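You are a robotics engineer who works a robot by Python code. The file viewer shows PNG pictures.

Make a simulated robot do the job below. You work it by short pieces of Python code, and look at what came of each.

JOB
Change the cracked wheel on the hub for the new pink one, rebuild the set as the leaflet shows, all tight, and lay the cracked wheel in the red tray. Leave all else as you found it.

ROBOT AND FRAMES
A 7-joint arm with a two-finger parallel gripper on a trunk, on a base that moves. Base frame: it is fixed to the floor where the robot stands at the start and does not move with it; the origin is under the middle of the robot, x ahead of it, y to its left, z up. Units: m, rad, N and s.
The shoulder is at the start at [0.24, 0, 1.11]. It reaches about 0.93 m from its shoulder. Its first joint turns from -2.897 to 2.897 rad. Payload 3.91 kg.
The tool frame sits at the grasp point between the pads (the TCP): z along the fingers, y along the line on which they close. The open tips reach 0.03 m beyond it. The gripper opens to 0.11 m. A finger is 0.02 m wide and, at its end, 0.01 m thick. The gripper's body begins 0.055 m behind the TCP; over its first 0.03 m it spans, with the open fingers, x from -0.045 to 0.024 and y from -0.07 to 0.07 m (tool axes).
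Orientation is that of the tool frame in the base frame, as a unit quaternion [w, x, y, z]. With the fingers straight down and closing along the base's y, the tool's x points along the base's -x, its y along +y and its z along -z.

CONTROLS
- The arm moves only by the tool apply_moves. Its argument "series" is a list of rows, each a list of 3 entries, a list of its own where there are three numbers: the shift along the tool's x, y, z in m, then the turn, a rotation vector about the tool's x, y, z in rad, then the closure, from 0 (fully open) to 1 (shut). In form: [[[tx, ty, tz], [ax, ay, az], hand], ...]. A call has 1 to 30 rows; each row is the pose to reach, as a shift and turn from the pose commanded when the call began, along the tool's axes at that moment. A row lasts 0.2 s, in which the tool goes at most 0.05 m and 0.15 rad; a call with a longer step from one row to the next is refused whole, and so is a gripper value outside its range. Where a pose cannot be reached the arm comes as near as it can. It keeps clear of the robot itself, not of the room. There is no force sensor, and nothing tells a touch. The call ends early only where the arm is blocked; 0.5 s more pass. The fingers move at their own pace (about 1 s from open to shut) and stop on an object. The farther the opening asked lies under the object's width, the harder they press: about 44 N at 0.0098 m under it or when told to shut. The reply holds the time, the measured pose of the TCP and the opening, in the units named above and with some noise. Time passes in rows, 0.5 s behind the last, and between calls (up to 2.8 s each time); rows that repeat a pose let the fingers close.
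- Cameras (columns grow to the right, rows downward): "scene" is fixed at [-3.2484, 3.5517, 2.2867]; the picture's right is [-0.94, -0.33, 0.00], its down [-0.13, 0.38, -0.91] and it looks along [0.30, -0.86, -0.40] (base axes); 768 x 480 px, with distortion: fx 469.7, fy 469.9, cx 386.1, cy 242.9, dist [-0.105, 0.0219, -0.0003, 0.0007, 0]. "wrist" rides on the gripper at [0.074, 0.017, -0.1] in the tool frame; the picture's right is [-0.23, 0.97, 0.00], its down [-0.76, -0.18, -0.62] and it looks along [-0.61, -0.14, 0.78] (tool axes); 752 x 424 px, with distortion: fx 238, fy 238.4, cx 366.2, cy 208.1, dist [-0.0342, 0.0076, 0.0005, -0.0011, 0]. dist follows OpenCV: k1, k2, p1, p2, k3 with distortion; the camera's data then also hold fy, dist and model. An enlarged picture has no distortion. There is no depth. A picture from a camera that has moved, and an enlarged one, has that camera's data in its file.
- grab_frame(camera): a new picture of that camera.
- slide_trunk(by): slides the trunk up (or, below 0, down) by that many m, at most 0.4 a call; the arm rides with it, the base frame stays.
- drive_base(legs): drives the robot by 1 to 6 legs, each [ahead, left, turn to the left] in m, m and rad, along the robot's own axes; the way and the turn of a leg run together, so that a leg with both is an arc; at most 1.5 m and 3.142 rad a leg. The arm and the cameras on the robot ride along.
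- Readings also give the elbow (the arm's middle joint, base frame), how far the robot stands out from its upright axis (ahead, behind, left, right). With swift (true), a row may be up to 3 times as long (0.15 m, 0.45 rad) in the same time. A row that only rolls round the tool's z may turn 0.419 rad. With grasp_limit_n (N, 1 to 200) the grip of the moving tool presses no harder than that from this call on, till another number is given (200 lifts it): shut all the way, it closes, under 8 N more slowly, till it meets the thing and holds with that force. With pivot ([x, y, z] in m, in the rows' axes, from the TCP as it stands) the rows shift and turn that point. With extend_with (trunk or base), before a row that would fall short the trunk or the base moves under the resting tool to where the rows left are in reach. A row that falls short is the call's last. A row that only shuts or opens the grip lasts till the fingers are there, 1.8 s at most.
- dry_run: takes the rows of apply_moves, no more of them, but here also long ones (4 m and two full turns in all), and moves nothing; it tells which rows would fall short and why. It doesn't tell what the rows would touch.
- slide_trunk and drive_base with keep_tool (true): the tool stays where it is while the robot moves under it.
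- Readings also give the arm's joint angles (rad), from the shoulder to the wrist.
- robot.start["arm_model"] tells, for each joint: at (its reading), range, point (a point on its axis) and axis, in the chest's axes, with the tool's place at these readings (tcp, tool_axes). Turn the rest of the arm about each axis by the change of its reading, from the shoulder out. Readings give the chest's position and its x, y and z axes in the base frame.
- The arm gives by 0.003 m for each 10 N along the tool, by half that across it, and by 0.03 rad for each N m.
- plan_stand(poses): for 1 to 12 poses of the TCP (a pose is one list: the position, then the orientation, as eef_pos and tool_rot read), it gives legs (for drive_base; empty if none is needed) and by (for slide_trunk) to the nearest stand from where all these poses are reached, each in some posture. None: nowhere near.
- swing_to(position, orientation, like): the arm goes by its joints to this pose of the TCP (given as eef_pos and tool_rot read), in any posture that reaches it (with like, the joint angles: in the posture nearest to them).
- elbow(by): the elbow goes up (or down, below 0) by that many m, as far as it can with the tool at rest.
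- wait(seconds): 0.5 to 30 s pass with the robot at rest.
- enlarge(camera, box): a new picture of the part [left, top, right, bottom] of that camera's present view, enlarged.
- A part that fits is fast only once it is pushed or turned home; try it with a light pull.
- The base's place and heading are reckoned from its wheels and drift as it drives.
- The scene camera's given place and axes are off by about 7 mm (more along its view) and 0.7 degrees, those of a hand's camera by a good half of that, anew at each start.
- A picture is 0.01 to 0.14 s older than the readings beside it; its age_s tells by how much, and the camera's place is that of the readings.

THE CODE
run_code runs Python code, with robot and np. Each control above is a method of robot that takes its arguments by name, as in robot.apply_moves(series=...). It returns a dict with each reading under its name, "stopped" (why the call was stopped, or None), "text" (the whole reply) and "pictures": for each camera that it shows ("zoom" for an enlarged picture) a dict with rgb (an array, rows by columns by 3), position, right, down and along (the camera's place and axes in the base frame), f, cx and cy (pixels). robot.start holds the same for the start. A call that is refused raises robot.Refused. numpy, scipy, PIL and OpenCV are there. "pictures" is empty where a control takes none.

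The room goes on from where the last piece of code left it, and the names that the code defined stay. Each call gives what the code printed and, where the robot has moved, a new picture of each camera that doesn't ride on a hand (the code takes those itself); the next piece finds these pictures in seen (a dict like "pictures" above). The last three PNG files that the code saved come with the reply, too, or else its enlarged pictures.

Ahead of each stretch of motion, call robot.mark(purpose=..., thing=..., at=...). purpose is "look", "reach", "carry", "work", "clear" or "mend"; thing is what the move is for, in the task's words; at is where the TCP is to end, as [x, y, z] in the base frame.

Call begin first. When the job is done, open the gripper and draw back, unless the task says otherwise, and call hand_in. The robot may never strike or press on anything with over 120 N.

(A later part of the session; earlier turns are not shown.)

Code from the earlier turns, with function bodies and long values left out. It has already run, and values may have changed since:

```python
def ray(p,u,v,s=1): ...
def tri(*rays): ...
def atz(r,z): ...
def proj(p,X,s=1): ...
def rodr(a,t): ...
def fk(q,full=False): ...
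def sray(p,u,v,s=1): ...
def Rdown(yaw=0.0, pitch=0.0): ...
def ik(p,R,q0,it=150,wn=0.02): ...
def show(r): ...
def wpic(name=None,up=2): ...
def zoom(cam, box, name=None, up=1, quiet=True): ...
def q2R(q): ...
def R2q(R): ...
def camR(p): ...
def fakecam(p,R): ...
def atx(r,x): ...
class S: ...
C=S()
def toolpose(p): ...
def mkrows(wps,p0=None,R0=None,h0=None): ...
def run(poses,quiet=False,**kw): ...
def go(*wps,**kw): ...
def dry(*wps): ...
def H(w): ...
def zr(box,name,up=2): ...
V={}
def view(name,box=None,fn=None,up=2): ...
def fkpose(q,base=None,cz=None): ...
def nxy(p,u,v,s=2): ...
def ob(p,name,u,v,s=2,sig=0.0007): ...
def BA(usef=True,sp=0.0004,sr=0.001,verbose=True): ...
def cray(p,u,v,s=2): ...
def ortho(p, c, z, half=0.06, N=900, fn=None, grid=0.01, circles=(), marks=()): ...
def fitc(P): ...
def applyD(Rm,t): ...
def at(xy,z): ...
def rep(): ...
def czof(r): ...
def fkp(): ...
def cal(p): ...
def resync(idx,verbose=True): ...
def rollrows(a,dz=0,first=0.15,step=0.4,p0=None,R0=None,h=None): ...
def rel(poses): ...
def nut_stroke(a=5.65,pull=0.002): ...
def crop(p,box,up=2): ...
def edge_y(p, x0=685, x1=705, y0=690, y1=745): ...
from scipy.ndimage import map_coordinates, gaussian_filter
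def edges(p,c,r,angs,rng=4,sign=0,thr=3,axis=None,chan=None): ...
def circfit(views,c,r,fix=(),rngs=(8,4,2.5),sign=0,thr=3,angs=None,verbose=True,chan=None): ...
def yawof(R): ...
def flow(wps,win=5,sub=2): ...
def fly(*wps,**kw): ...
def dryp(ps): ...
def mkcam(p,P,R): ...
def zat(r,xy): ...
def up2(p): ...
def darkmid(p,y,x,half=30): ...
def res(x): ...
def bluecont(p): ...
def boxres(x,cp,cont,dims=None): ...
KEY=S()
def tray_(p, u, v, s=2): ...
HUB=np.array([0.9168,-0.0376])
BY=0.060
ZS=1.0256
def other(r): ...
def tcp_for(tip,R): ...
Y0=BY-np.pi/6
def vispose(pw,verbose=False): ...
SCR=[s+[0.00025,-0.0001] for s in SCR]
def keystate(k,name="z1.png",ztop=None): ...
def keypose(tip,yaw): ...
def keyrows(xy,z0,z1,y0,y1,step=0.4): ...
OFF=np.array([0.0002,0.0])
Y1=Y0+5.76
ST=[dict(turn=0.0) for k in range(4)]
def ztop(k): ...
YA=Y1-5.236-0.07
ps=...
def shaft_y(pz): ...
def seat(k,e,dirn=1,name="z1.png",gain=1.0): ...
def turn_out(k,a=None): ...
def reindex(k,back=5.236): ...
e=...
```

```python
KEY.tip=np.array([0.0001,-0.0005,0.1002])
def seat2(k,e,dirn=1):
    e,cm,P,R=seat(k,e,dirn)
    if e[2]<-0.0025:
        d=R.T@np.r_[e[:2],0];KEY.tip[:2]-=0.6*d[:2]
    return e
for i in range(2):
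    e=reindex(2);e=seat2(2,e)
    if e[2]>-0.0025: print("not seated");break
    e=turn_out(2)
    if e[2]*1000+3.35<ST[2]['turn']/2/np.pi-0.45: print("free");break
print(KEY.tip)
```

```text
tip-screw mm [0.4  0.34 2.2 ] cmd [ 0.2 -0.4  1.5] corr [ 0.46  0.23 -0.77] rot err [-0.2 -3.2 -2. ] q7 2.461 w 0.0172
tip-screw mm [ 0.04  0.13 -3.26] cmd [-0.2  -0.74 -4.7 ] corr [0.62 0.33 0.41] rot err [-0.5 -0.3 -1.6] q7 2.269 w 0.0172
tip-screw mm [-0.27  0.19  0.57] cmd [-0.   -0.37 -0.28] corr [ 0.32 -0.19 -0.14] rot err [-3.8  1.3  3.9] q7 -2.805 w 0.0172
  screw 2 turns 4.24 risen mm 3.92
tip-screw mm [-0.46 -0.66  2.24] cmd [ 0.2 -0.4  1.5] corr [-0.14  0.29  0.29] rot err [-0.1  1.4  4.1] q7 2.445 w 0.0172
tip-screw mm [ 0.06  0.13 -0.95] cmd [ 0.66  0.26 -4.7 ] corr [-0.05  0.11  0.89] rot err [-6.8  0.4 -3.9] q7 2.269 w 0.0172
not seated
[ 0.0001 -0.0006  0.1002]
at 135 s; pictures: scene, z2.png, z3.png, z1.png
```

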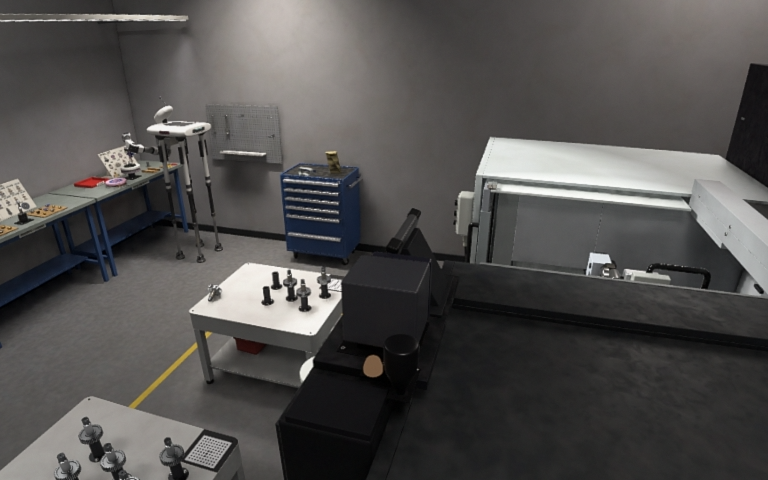

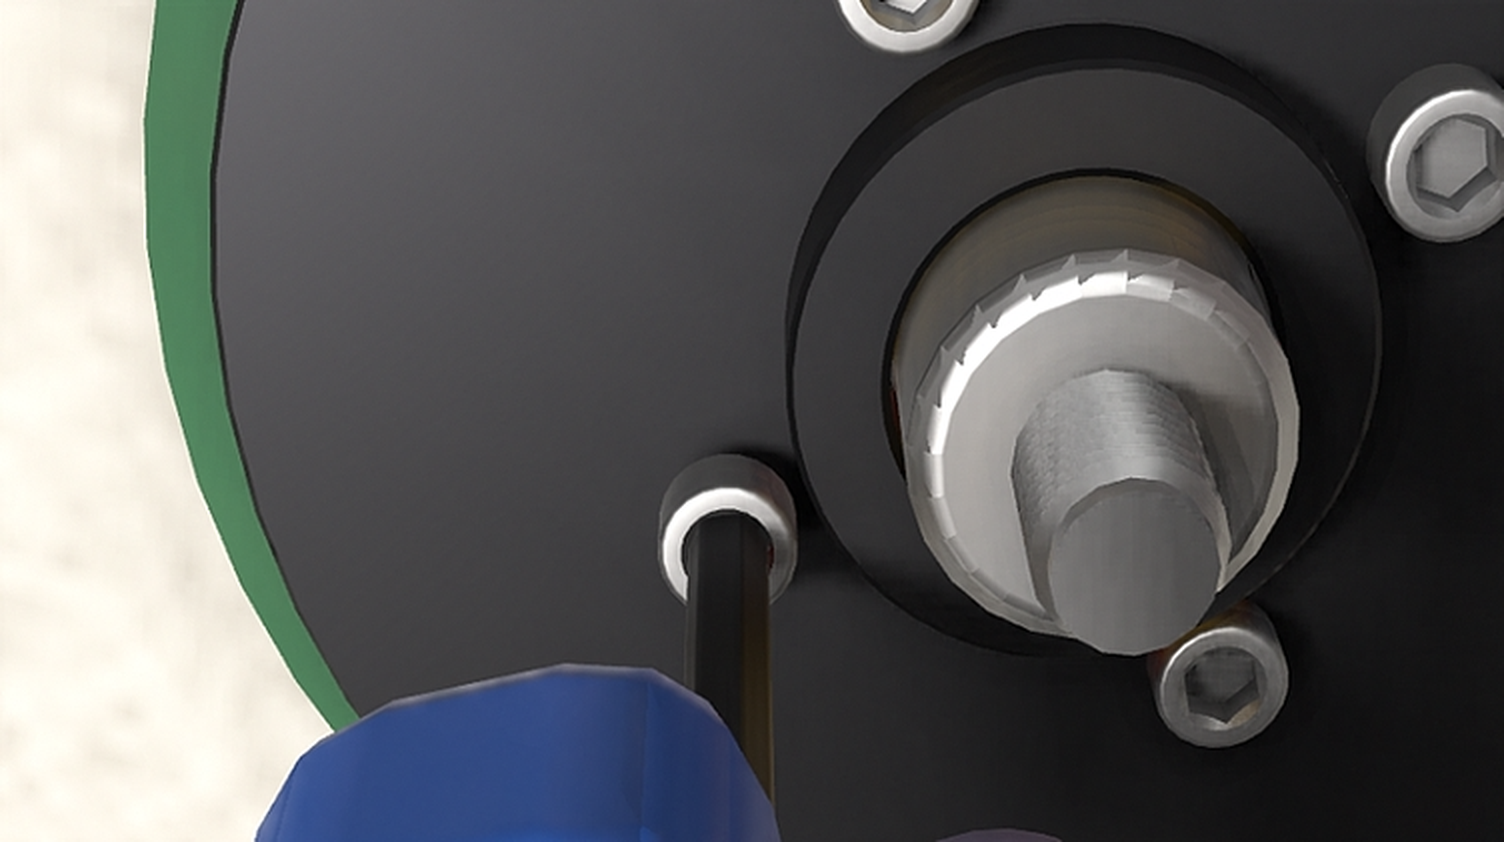

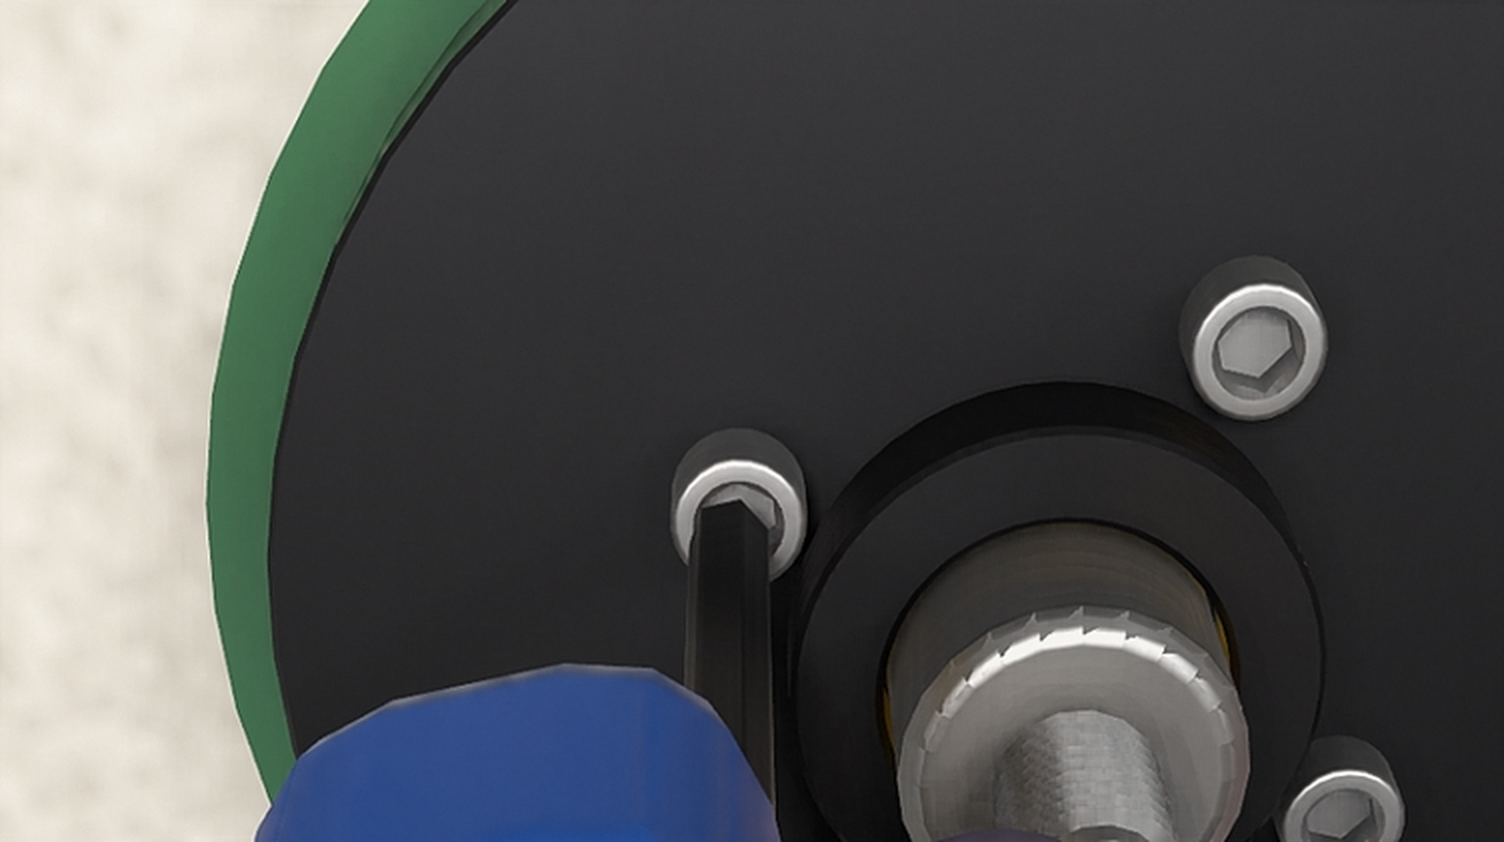

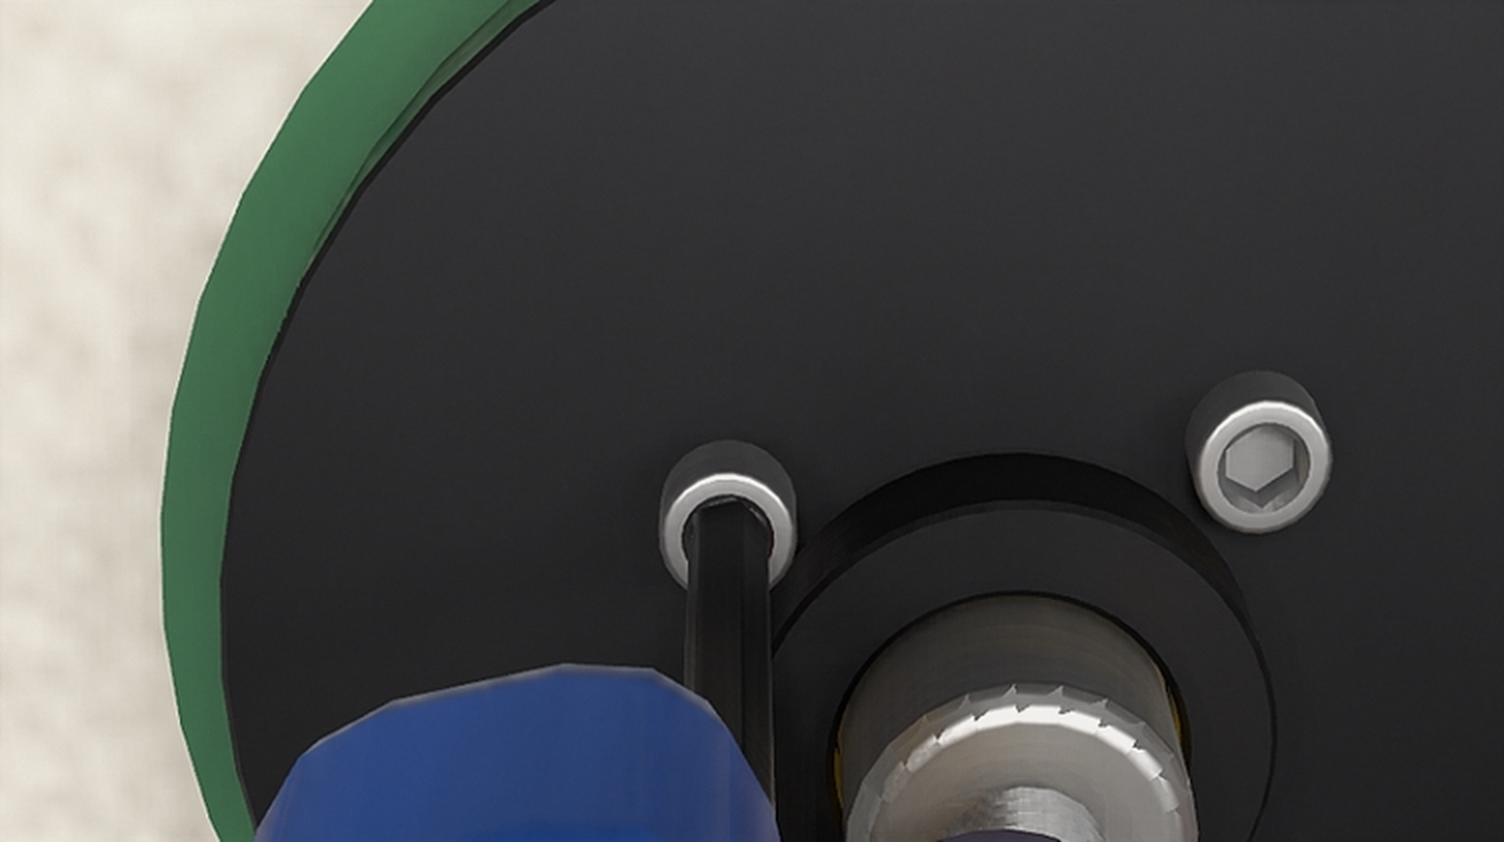

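```python
def arc(k0,k1,z,n=3,r=0.029):
    a0=BY+np.pi/4+k0*np.pi/2;d=((k1-k0+2)%4-2) if (k1-k0)%4!=2 else 2
    return [at(HUB+r*np.array([np.cos(a0+d*np.pi/2*t),np.sin(a0+d*np.pi/2*t)]),z) for t in np.arange(1,n)/n]
def goto_screw(k0,k1,yaw,ztp=None):
    tip=C.p+C.R@KEY.tip;y0=KEY.yaw;zt=ztop(k1) if ztp is None else ztp
    n=3 if (k1-k0)%4!=2 else 6
    pts=[at(tip,1.034)]+[at(tip,1.039)]+arc(k0,k1,1.039,n)+[at(SCR[k1]+OFF,1.038)]
    m=len(pts)-2
    ps=[keypose(pts[0],y0)+(1.0,)]
    need=abs(yaw-y0)
    wps=[(tcp_for(pts[0],C.R),None,None,0.006)]
    for i,pt in enumerate(pts[1:]):
        yy=y0+(yaw-y0)*i/m;p,R=keypose(pt,yy);wps.append((p,R,None,0.012,0.14))
    wps.append((keypose(at(SCR[k1]+OFF,zt+0.0015),yaw)[0],None,None,0.004))
    ps=flow(wps,win=3)
    run(ps,quiet=True);KEY.yaw=yaw
    return keystate(k1,"z3.png",zt)[0]
ST[2]['turn']=8*np.pi
robot.mark(purpose="work",thing="flange screw",at=[float(x) for x in at(SCR[1],1.123)])
e=goto_screw(2,1,Y0-0.04)
e=seat2(1,e)
```

```text
tip-screw mm [-0.11  0.84  2.65] cmd [0.2 0.  1.5] corr [0.65 0.08 0.09] rot err [1.6 1.1 0.1] q7 3.011 w 0.0172
tip-screw mm [-0.28 -0.32 -3.26] cmd [ 0.31 -0.84 -4.7 ] corr [-0.16 -0.08 -0.66] rot err [ 6.2  0.5 -1.4] q7 2.831 w 0.0172
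at 139 s; pictures: scene, z3.png, z1.png
```

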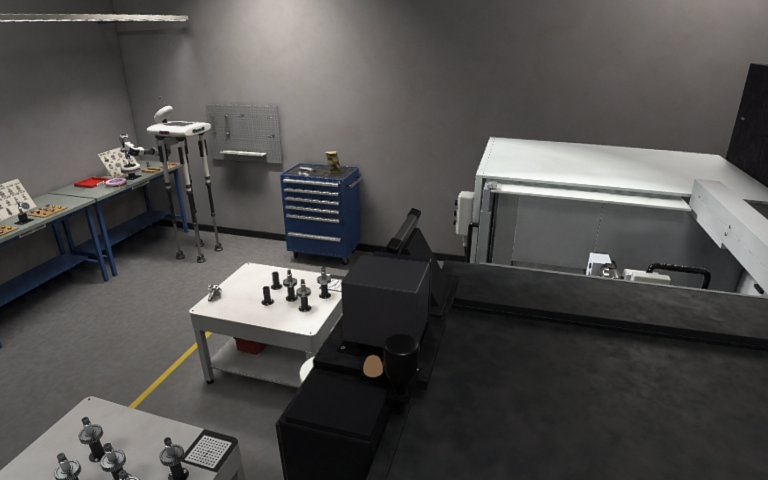

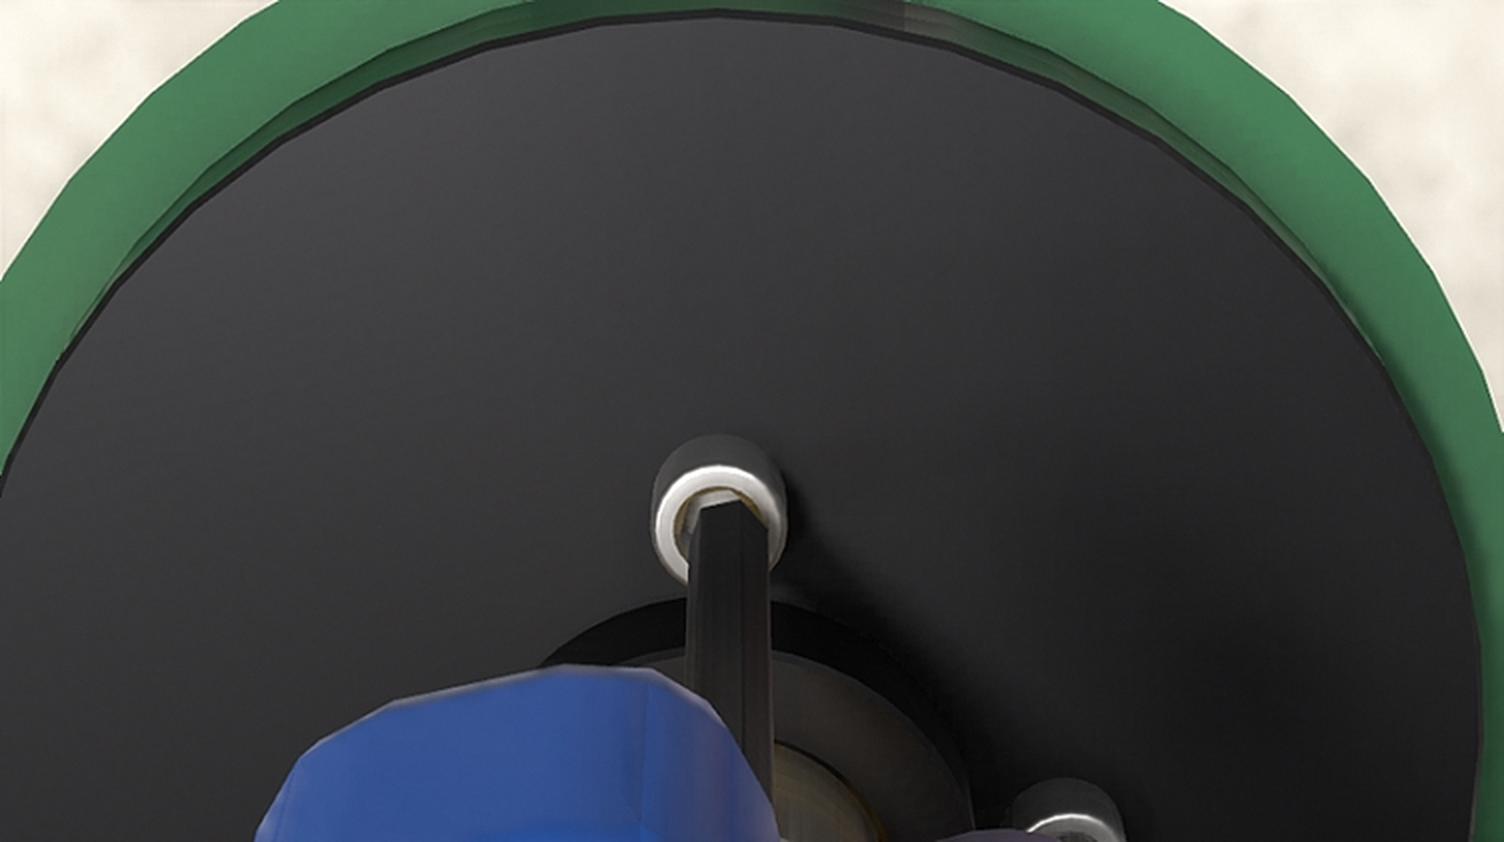

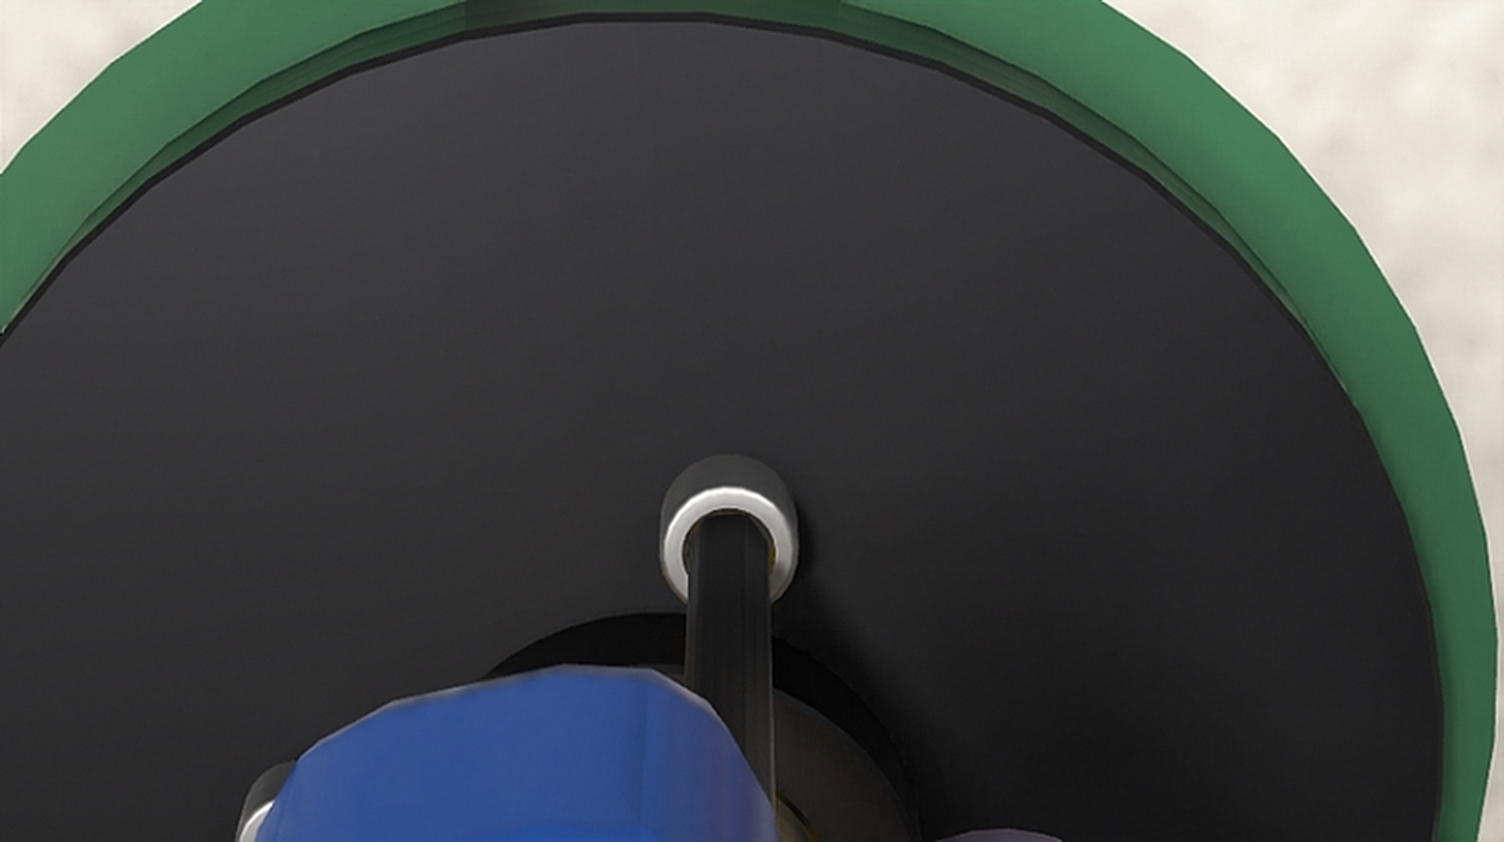

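```python
def reseat(k,e,dirn=1):
    # key on the rim or in the chamfer: ease, centre, twist on
    tipc=C.p+C.R@KEY.tip;xy=tipc[:2]-e[:2];z=ztop(k)
    ps=[keypose(at(xy,z+dz),KEY.yaw+dirn*dy)+(1.0,) for dz,dy in [(-0.002,-0.1),(-0.002,-0.2),(-0.0035,-0.1),(-0.0045,0.0),(-0.0047,0.1)]]
    run(ps,quiet=True);KEY.yaw+=dirn*0.1;KEY.xy=xy
    return keystate(k,"z1.png",ztop(k))[0]
def unscrew(k):
    xy=0.5*(KEY.xy+SCR[k]+OFF);z=ztop(k)
    ps=keyrows(xy,z-0.0045,z-0.0045,KEY.yaw,KEY.yaw+0.36,0.12)+keyrows(xy,z-0.0045,z-0.0036,KEY.yaw+0.36,Y1,0.41)
    run(ps,quiet=True);ST[k]['turn']=5.7;KEY.yaw=Y1
    e=keystate(k,"z2.png")[0];print("  screw",k,"turns 0.91 risen",round(e[2]*1000+3.35,2))
    return more(k)
def more(k):
    while ST[k]['turn']<8.3*np.pi:
        e=reindex(k);e=seat2(k,e)
        if e[2]>-0.0025:
            print("retry");e=reseat(k,e)
            if e[2]>-0.0025: print("not seated");return False
            ST[k]['turn']+=0.1
        e=turn_out(k)
    return True
unscrew(1)
```

```text
tip-screw mm [-0.13 -0.22 -2.57] cmd [ 0.26 -0.42 -3.6 ] corr [ 0.11 -0.44  0.03] rot err [ 3.3 -0.2 -0.1] q7 -2.69 w 0.0172
  screw 1 turns 0.91 risen 0.78
tip-screw mm [-0.35 -0.06  1.94] cmd [ 0.2 -0.4  1.5] corr [-0.3   0.44 -0.6 ] rot err [-0.1 -4.8  2.2] q7 2.559 w 0.0172
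tip-screw mm [ 0.01  0.05 -3.46] cmd [ 0.55 -0.34 -4.7 ] corr [-0.38 -0.49  1.07] rot err [-0.1 -1.9  3.7] q7 2.375 w 0.0172
tip-screw mm [-0.08 -0.11 -1.71] cmd [ 0.37 -0.17 -2.78] corr [ 0.39 -0.14 -0.15] rot err [ 1.6 -3.9 -2.6] q7 -2.693 w 0.0172
  screw 1 turns 1.74 risen mm 1.64
tip-screw mm [-0.11 -0.31  1.69] cmd [ 0.2 -0.4  1.5] corr [-0.18 -0.36  0.03] rot err [-0.3 -1.1  7.3] q7 2.55 w 0.0172
tip-screw mm [ 0.03  0.11 -3.  ] cmd [ 0.31 -0.09 -4.7 ] corr [0.31 0.14 0.97] rot err [ 0.6 -0.2 -2.9] q7 2.367 w 0.0172
tip-screw mm [-0.16 -0.1  -0.75] cmd [ 0.26 -0.04 -1.95] corr [0.85 0.28 0.69] rot err [-4.4  0.3 -0.2] q7 -2.686 w 0.0172
  screw 1 turns 2.57 risen mm 2.6
tip-screw mm [-0.14 -0.27  1.92] cmd [ 0.2 -0.4  1.5] corr [-0.11  0.06  1.08] rot err [ 0.5 -2.3  0.4] q7 2.557 w 0.0172
tip-screw mm [-0.03 -0.02 -2.59] cmd [ 0.34 -0.13 -4.7 ] corr [-0.67  0.12  0.87] rot err [ 1.9 -1.3 -1.7] q7 2.367 w 0.0172
tip-screw mm [-0.14 -0.08  0.41] cmd [ 0.27 -0.07 -1.11] corr [ 0.35 -0.55  0.15] rot err [ 2.2 -2.2 -2.8] q7 -2.695 w 0.0172
  screw 1 turns 3.41 risen mm 3.76
tip-screw mm [-0.12 -0.66  1.76] cmd [ 0.2 -0.4  1.5] corr [ 0.99 -0.01 -0.42] rot err [-2.   1.   0.6] q7 2.55 w 0.0172
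tip-screw mm [-0.11 -0.13 -3.29] cmd [ 0.32  0.26 -4.7 ] corr [-0.02 -0.02  0.56] rot err [ 0.7 -2.1 -2.9] q7 2.365 w 0.0172
tip-screw mm [-0.16  0.18  0.56] cmd [ 0.26  0.13 -0.28] corr [ 0.29 -0.15  0.32] rot err [-2.9 -0.3  1.6] q7 -2.69 w 0.0172
  screw 1 turns 4.24 risen mm 3.91
at 175 s; pictures: scene, z3.png, z1.png, z2.png
```

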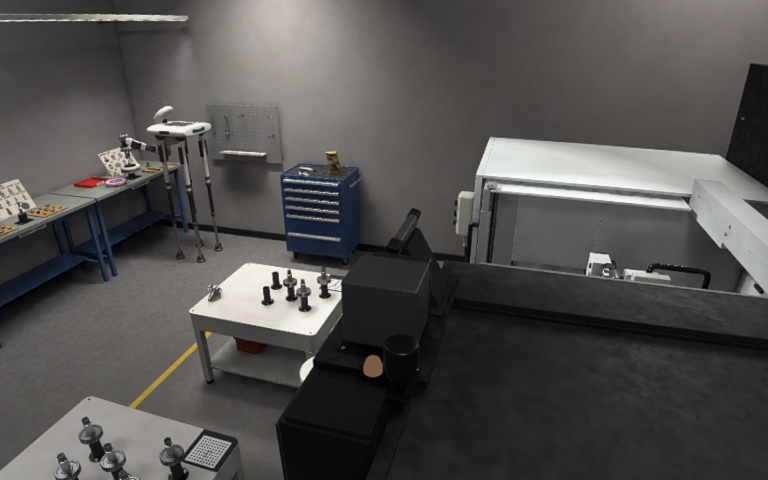

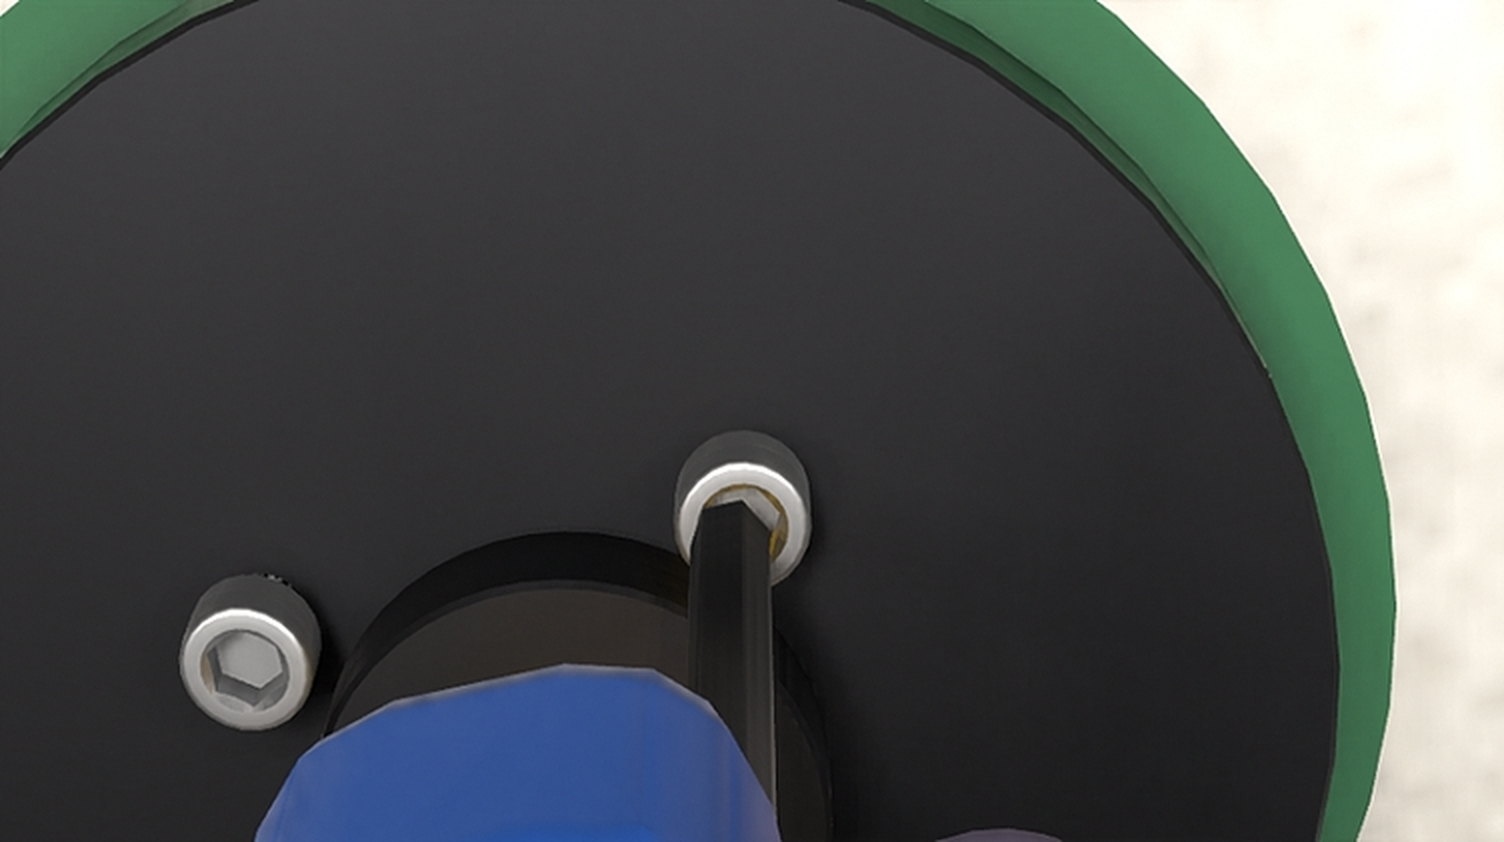

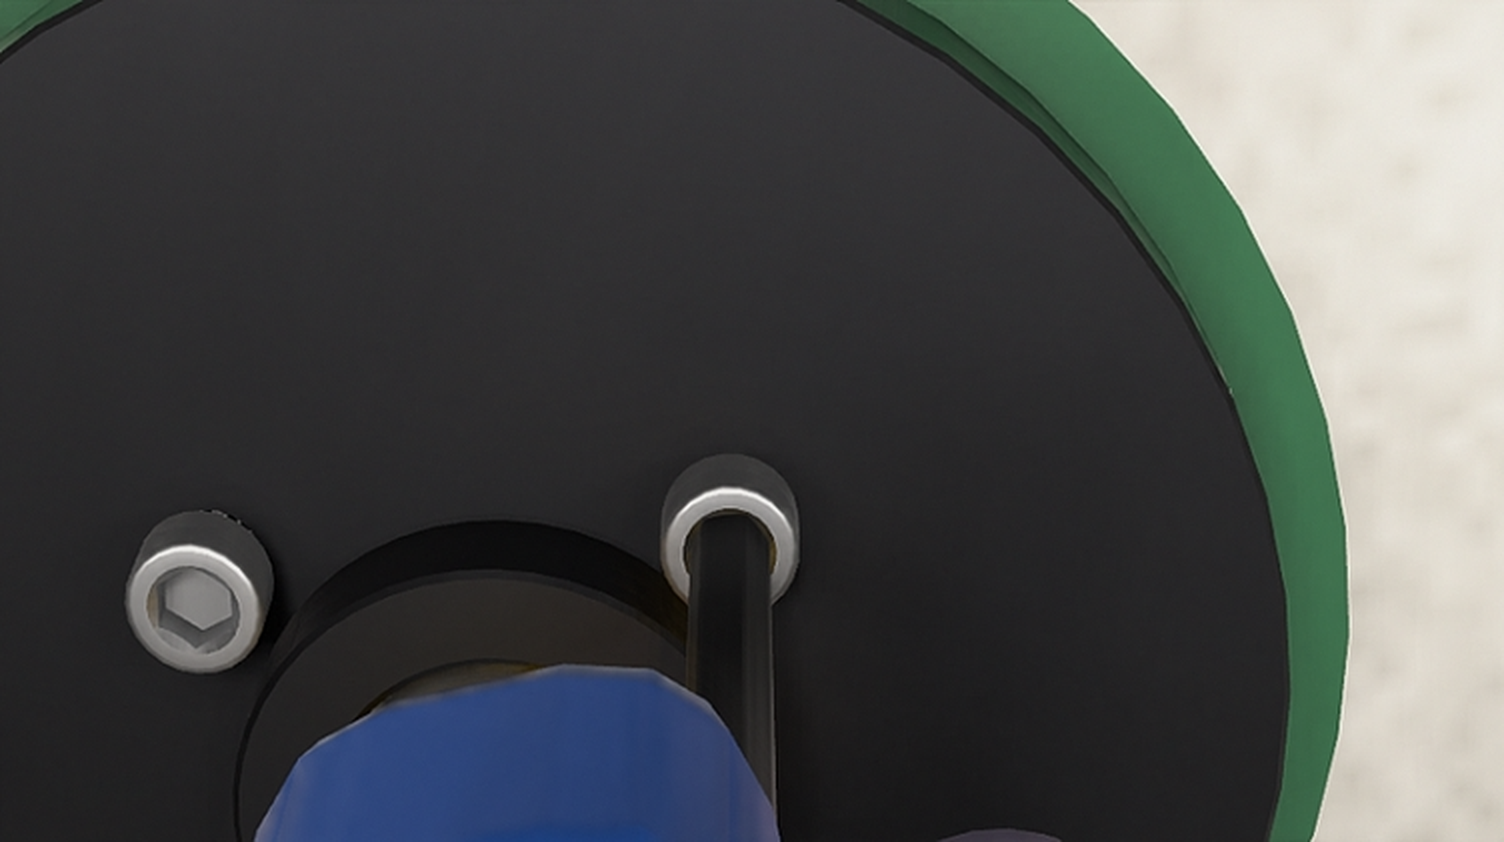

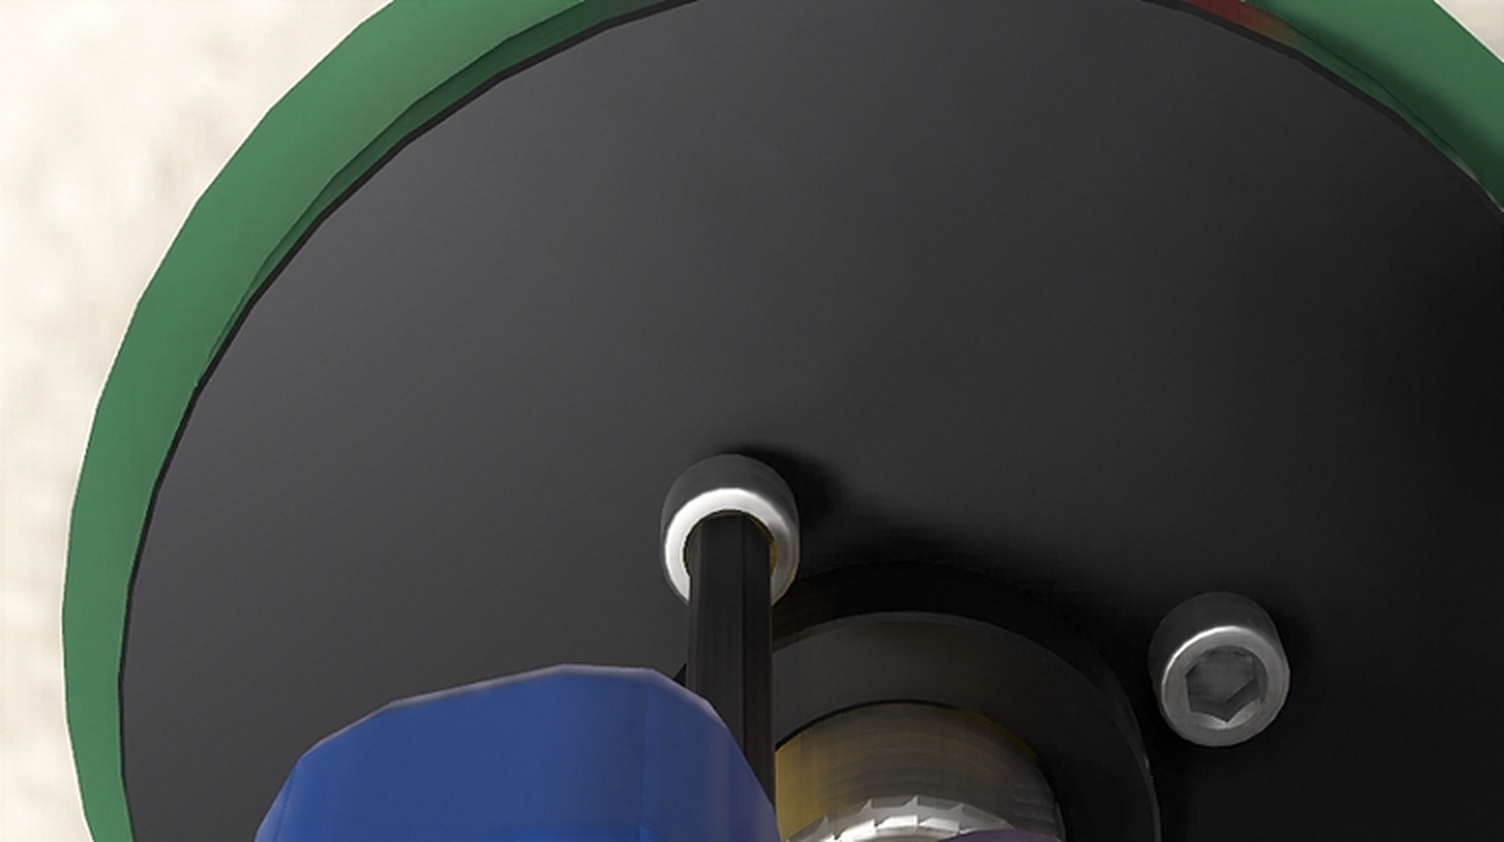

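```python
tip=C.p+C.R@KEY.tip
run([keypose(tip+[0,0.001,0],KEY.yaw+0.12)+(1.0,),keypose(tip+[0,0.002,0],KEY.yaw+0.24)+(1.0,)],quiet=True);KEY.yaw+=0.24
keystate(1,"z1.png");
```

```text
tip-screw mm [-0.13  0.43  0.71] cmd [ 0.26  2.13 -0.28] corr [ 0.89 -0.6   0.66] rot err [-7.7  2.9  0.3] q7 -2.932 w 0.0172
at 176 s; pictures: scene, z1.png
```

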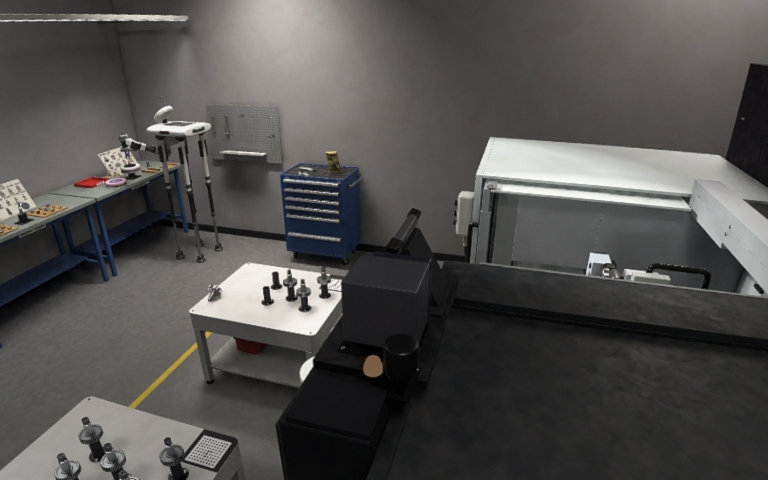

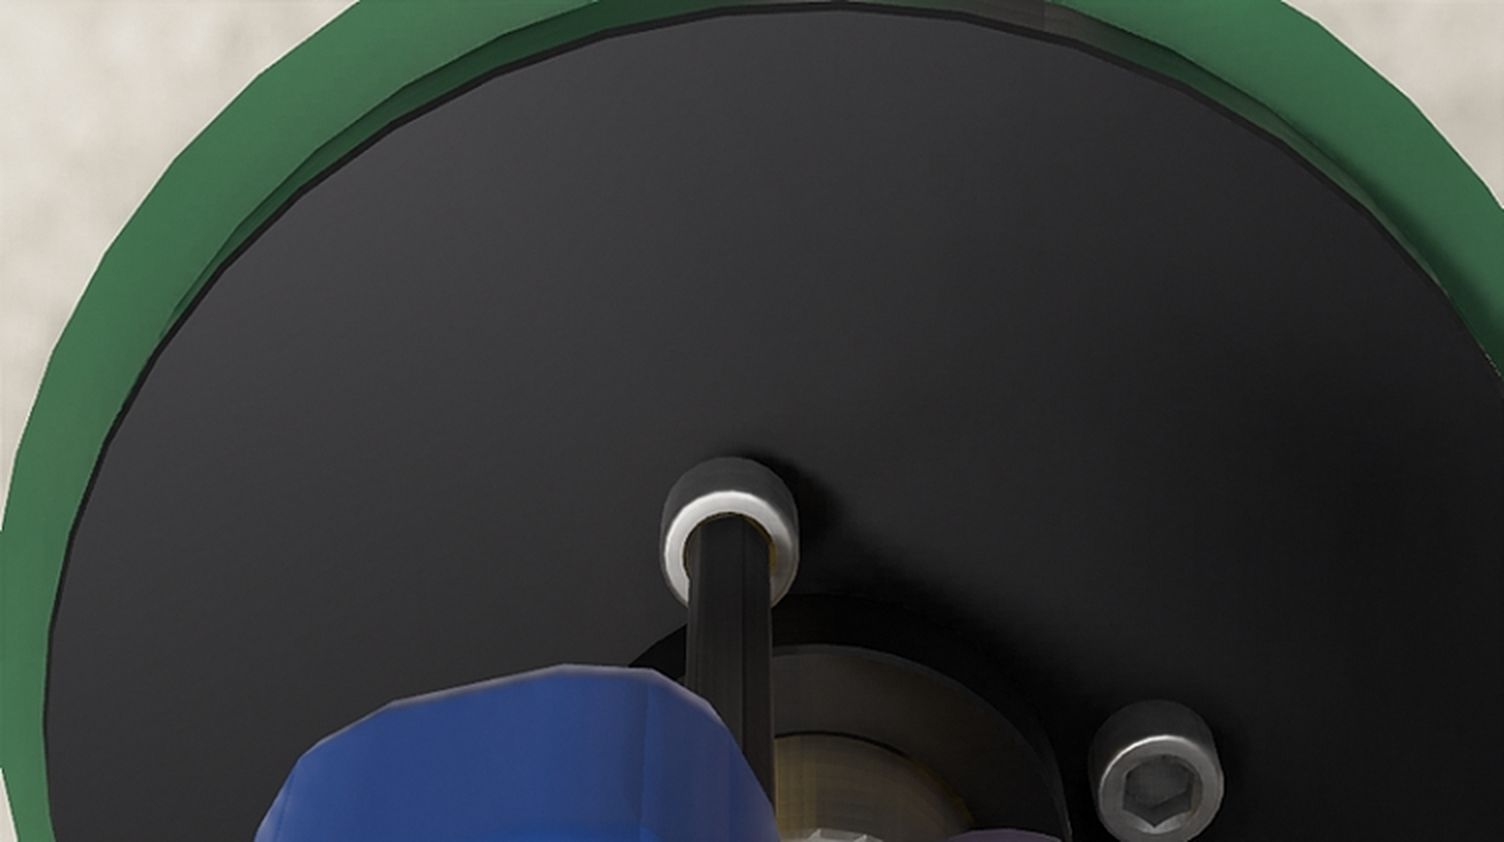

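```python
KH=[]
_keystate=keystate
def keystate(k,name="z1.png",ztop=None):
    r=_keystate(k,name,ztop);KH.append((k,ST[k]['turn'],V['kw'],V['kz'],r));return r
def goto_screw(k0,k1,yaw,ztp=None):
    # lift out, roll back on the way round the post, hover
    tip=C.p+C.R@KEY.tip;y0=KEY.yaw;zt=ztop(k1) if ztp is None else ztp
    n=3 if (k1-k0)%4!=2 else 6
    pts=np.array([at(tip,1.037)]+arc(k0,k1,1.039,n)+[at(SCR[k1]+OFF,1.037)])
    ps=[keypose(at(tip,tip[2]+0.004),y0)+(1.0,),keypose(pts[0],y0)+(1.0,)]
    m=max(n+1,int(np.ceil(abs(yaw-y0)/0.42)))
    for i in range(1,m+1):
        t=i/m*(len(pts)-1);pt=np.array([np.interp(t,np.arange(len(pts)),pts[:,j]) for j in range(3)])
        ps.append(keypose(pt,y0+(yaw-y0)*i/m)+(1.0,))
    for z in (0.5*(1.037+zt+0.0015),zt+0.0025,zt+0.0015): ps.append(keypose(at(SCR[k1]+OFF,z),yaw)+(1.0,))
    run(ps,quiet=True,swift=True);KEY.yaw=yaw
    return keystate(k1,"z3.png",zt)[0]
ST[1]['turn']=8*np.pi
robot.mark(purpose="work",thing="flange screw",at=[float(x) for x in at(SCR[0],1.123)])
e=goto_screw(1,0,Y0-0.0)
if np.abs(e[:2]).max()<0.002:
    e=seat2(0,e)
```

```text
tip-screw mm [0.01 0.35 1.9 ] cmd [0.2 0.  1.5] corr [ 0.44 -0.2  -0.3 ] rot err [ 5.1 -0.2 -2.4] q7 3.011 w 0.0172
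tip-screw mm [-0.69  1.02 -3.46] cmd [ 0.19 -0.35 -4.7 ] corr [-0.21 -0.21 -0.5 ] rot err [ 8.1 -2.6 -6.5] q7 2.836 w 0.0172
at 181 s; pictures: scene, z3.png, z1.png
```

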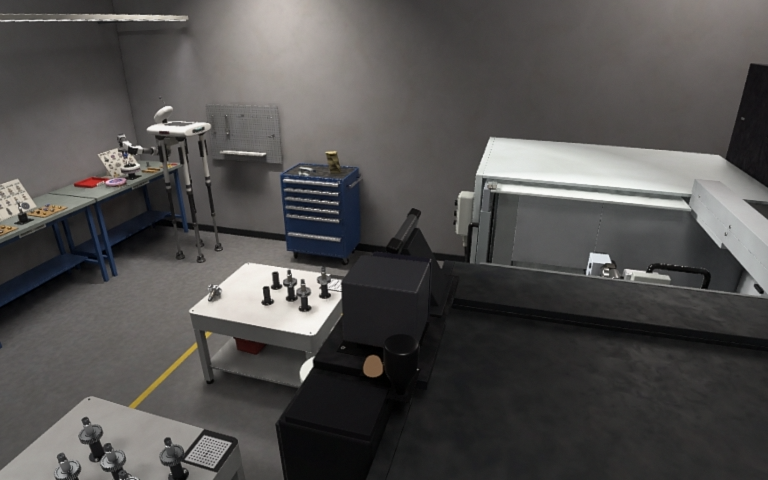

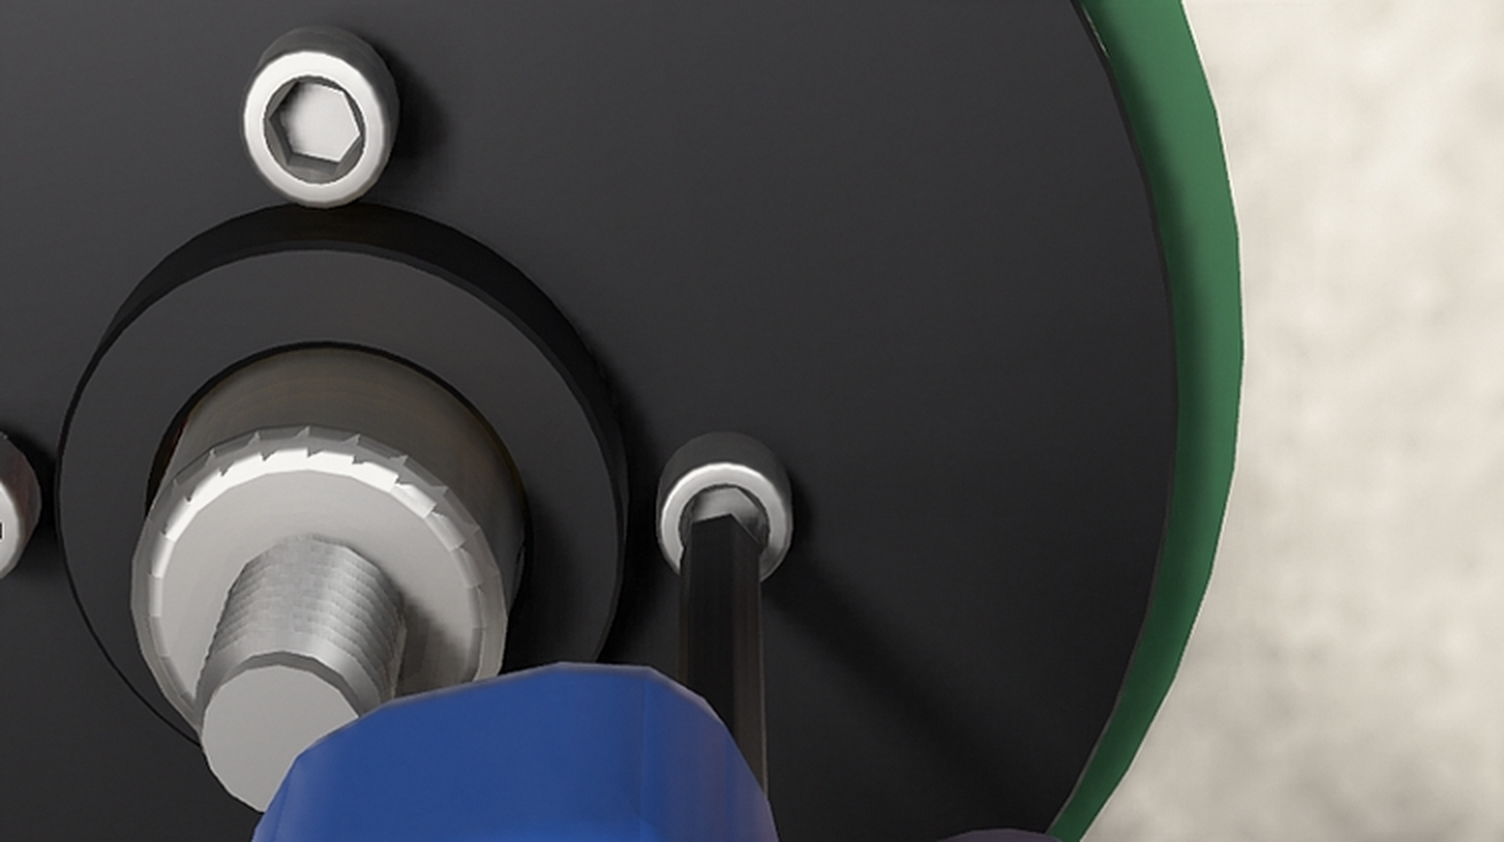

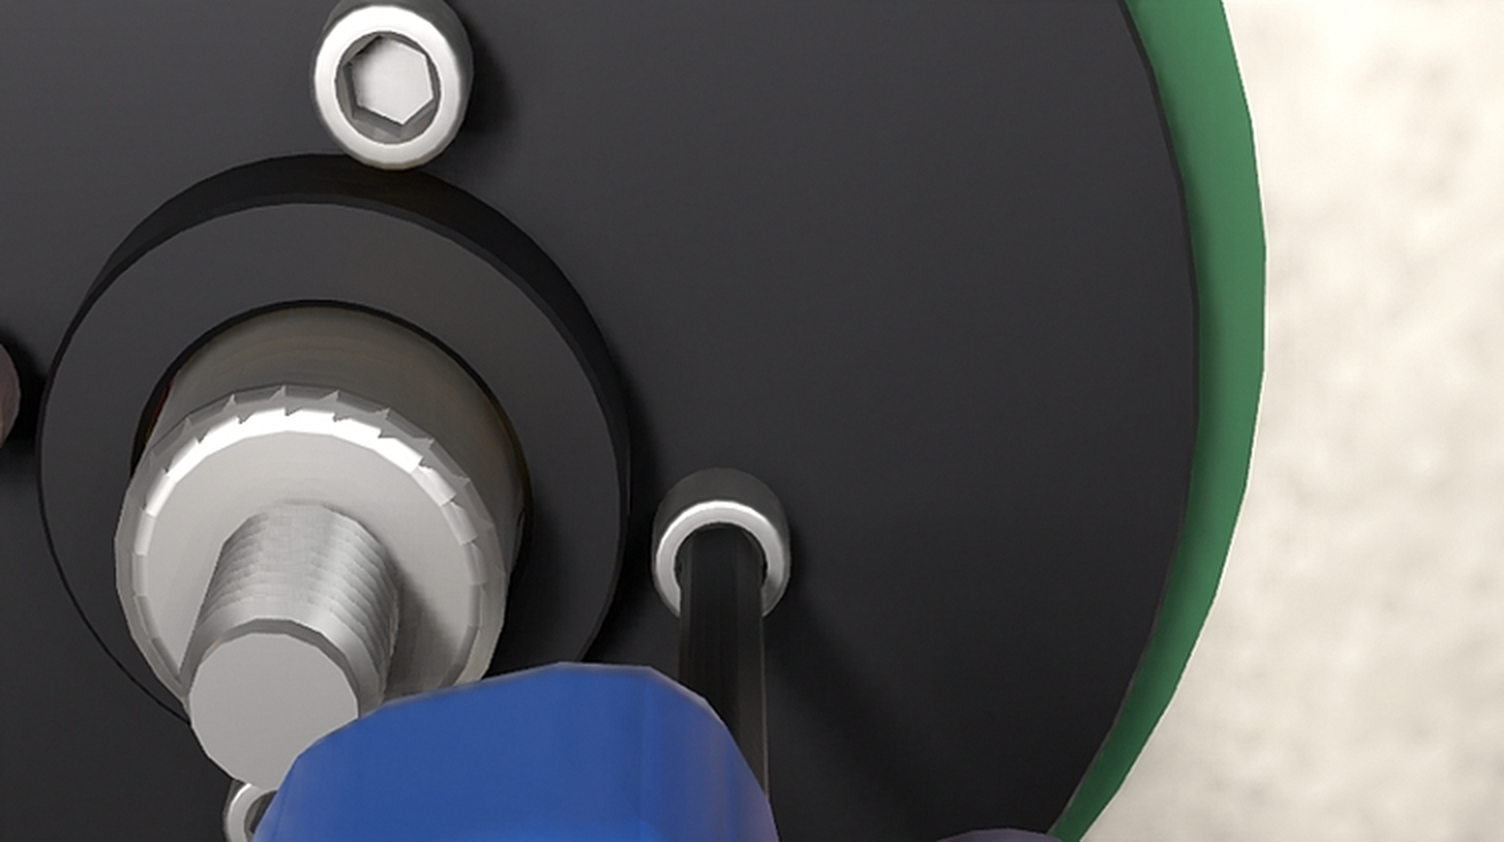

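```python
print(KEY.tip)
KEY.tip=np.array([-0.0010,-0.0013,0.1002]);keystate(0,None)
KEY.xy=SCR[0]+OFF
Y1=Y0+5.76+0.15
def unscrew(k):
    xy=0.5*(KEY.xy+SCR[k]+OFF);z=ztop(k)
    ps=keyrows(xy,z-0.0045,z-0.0045,KEY.yaw,KEY.yaw+0.36,0.12)+keyrows(xy,z-0.0045,z-0.0036,KEY.yaw+0.36,Y1,0.40)
    run(ps,quiet=True);ST[k]['turn']=Y1-Y0-0.06;KEY.yaw=Y1
    e=keystate(k,"z2.png")[0];print("  screw",k,"turns",round(ST[k]['turn']/2/np.pi,2),"risen",round(e[2]*1000+3.35,2))
    return more(k)
unscrew(0)
```

```text
[-0.0006 -0.0008  0.1002]
tip-screw mm [-0.   -0.15 -3.47] cmd [ 0.89 -1.52 -4.7 ] corr [-0.21 -0.21 -0.5 ] rot err [ 8.1 -2.6 -6.5] q7 2.836 w 0.0172
tip-screw mm [-0.05 -0.45 -3.02] cmd [ 0.2  0.  -3.6] corr [0.36 0.57 0.1 ] rot err [-6.3  4.   1.3] q7 -2.822 w 0.0172
  screw 0 turns 0.93 risen 0.33
tip-screw mm [-1.13 -0.11  2.14] cmd [ 0.2 -0.4  1.5] corr [0.21 0.06 0.43] rot err [0.6 1.1 4.3] q7 2.423 w 0.0172
tip-screw mm [ 0.22 -0.08 -3.57] cmd [ 1.33 -0.29 -4.7 ] corr [0.23 0.44 0.35] rot err [-0.3  1.   0.2] q7 2.232 w 0.0172
tip-screw mm [-0.45 -0.39 -1.77] cmd [ 0.76 -0.14 -2.76] corr [-0.41  0.32 -0.49] rot err [-0.6  3.6 -2.5] q7 -2.822 w 0.0172
  screw 0 turns 1.76 risen mm 1.58
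tip-screw mm [ 0.05 -0.85  1.63] cmd [ 0.2 -0.4  1.5] corr [ 0.7  -0.36 -0.18] rot err [-1.6 -0.6  1.3] q7 2.435 w 0.0172
tip-screw mm [ 0.15 -0.08 -1.27] cmd [ 0.15  0.45 -4.7 ] corr [-0.02  0.22  0.11] rot err [-6.8 -4.3  1.4] q7 2.244 w 0.0172
retry
tip-screw mm [ 0.1  -0.05 -3.15] cmd [-0.    0.53 -4.7 ] corr [-0.13 -0.62  0.15] rot err [-3.6 -6.6 -5.3] q7 2.152 w 0.0172
tip-screw mm [-0.64 -0.24 -0.99] cmd [ 0.1   0.26 -1.92] corr [-0.05  0.34  0.2 ] rot err [-7.5 -2.9 -0.4] q7 -2.805 w 0.0172
  screw 0 turns 2.6 risen mm 2.36
tip-screw mm [-0.32 -0.16  1.86] cmd [ 0.2 -0.4  1.5] corr [ 0.67  0.25 -1.2 ] rot err [ 3.7 -1.8 -0.3] q7 2.431 w 0.0172
tip-screw mm [ 0.12 -0.19 -3.7 ] cmd [ 0.52 -0.24 -4.7 ] corr [-0.23 -0.   -1.07] rot err [ 2.4 -0.9  3.9] q7 2.234 w 0.0172
tip-screw mm [-0.52 -0.33 -0.33] cmd [ 0.36 -0.12 -1.09] corr [ 0.04  0.1  -1.29] rot err [ 2.3  1.6 -3.9] q7 -2.808 w 0.0172
  screw 0 turns 3.43 risen mm 3.02
tip-screw mm [0.15 0.86 2.03] cmd [ 0.2 -0.4  1.5] corr [ 0.72 -0.05  1.06] rot err [0.6 0.  1.5] q7 2.431 w 0.0172
tip-screw mm [ 0.08 -0.28 -3.54] cmd [ 0.05 -1.26 -4.7 ] corr [-0.15 -0.55  0.76] rot err [ 4.6 -1.9 -2.1] q7 2.236 w 0.0172
tip-screw mm [-0.33 -0.19  0.36] cmd [ 0.13 -0.63 -0.26] corr [-0.44  0.64 -1.27] rot err [-0.   2.9 -0.7] q7 -2.815 w 0.0172
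  screw 0 turns 4.26 risen mm 3.71
at 218 s; pictures: scene, z3.png, z1.png, z2.png
```

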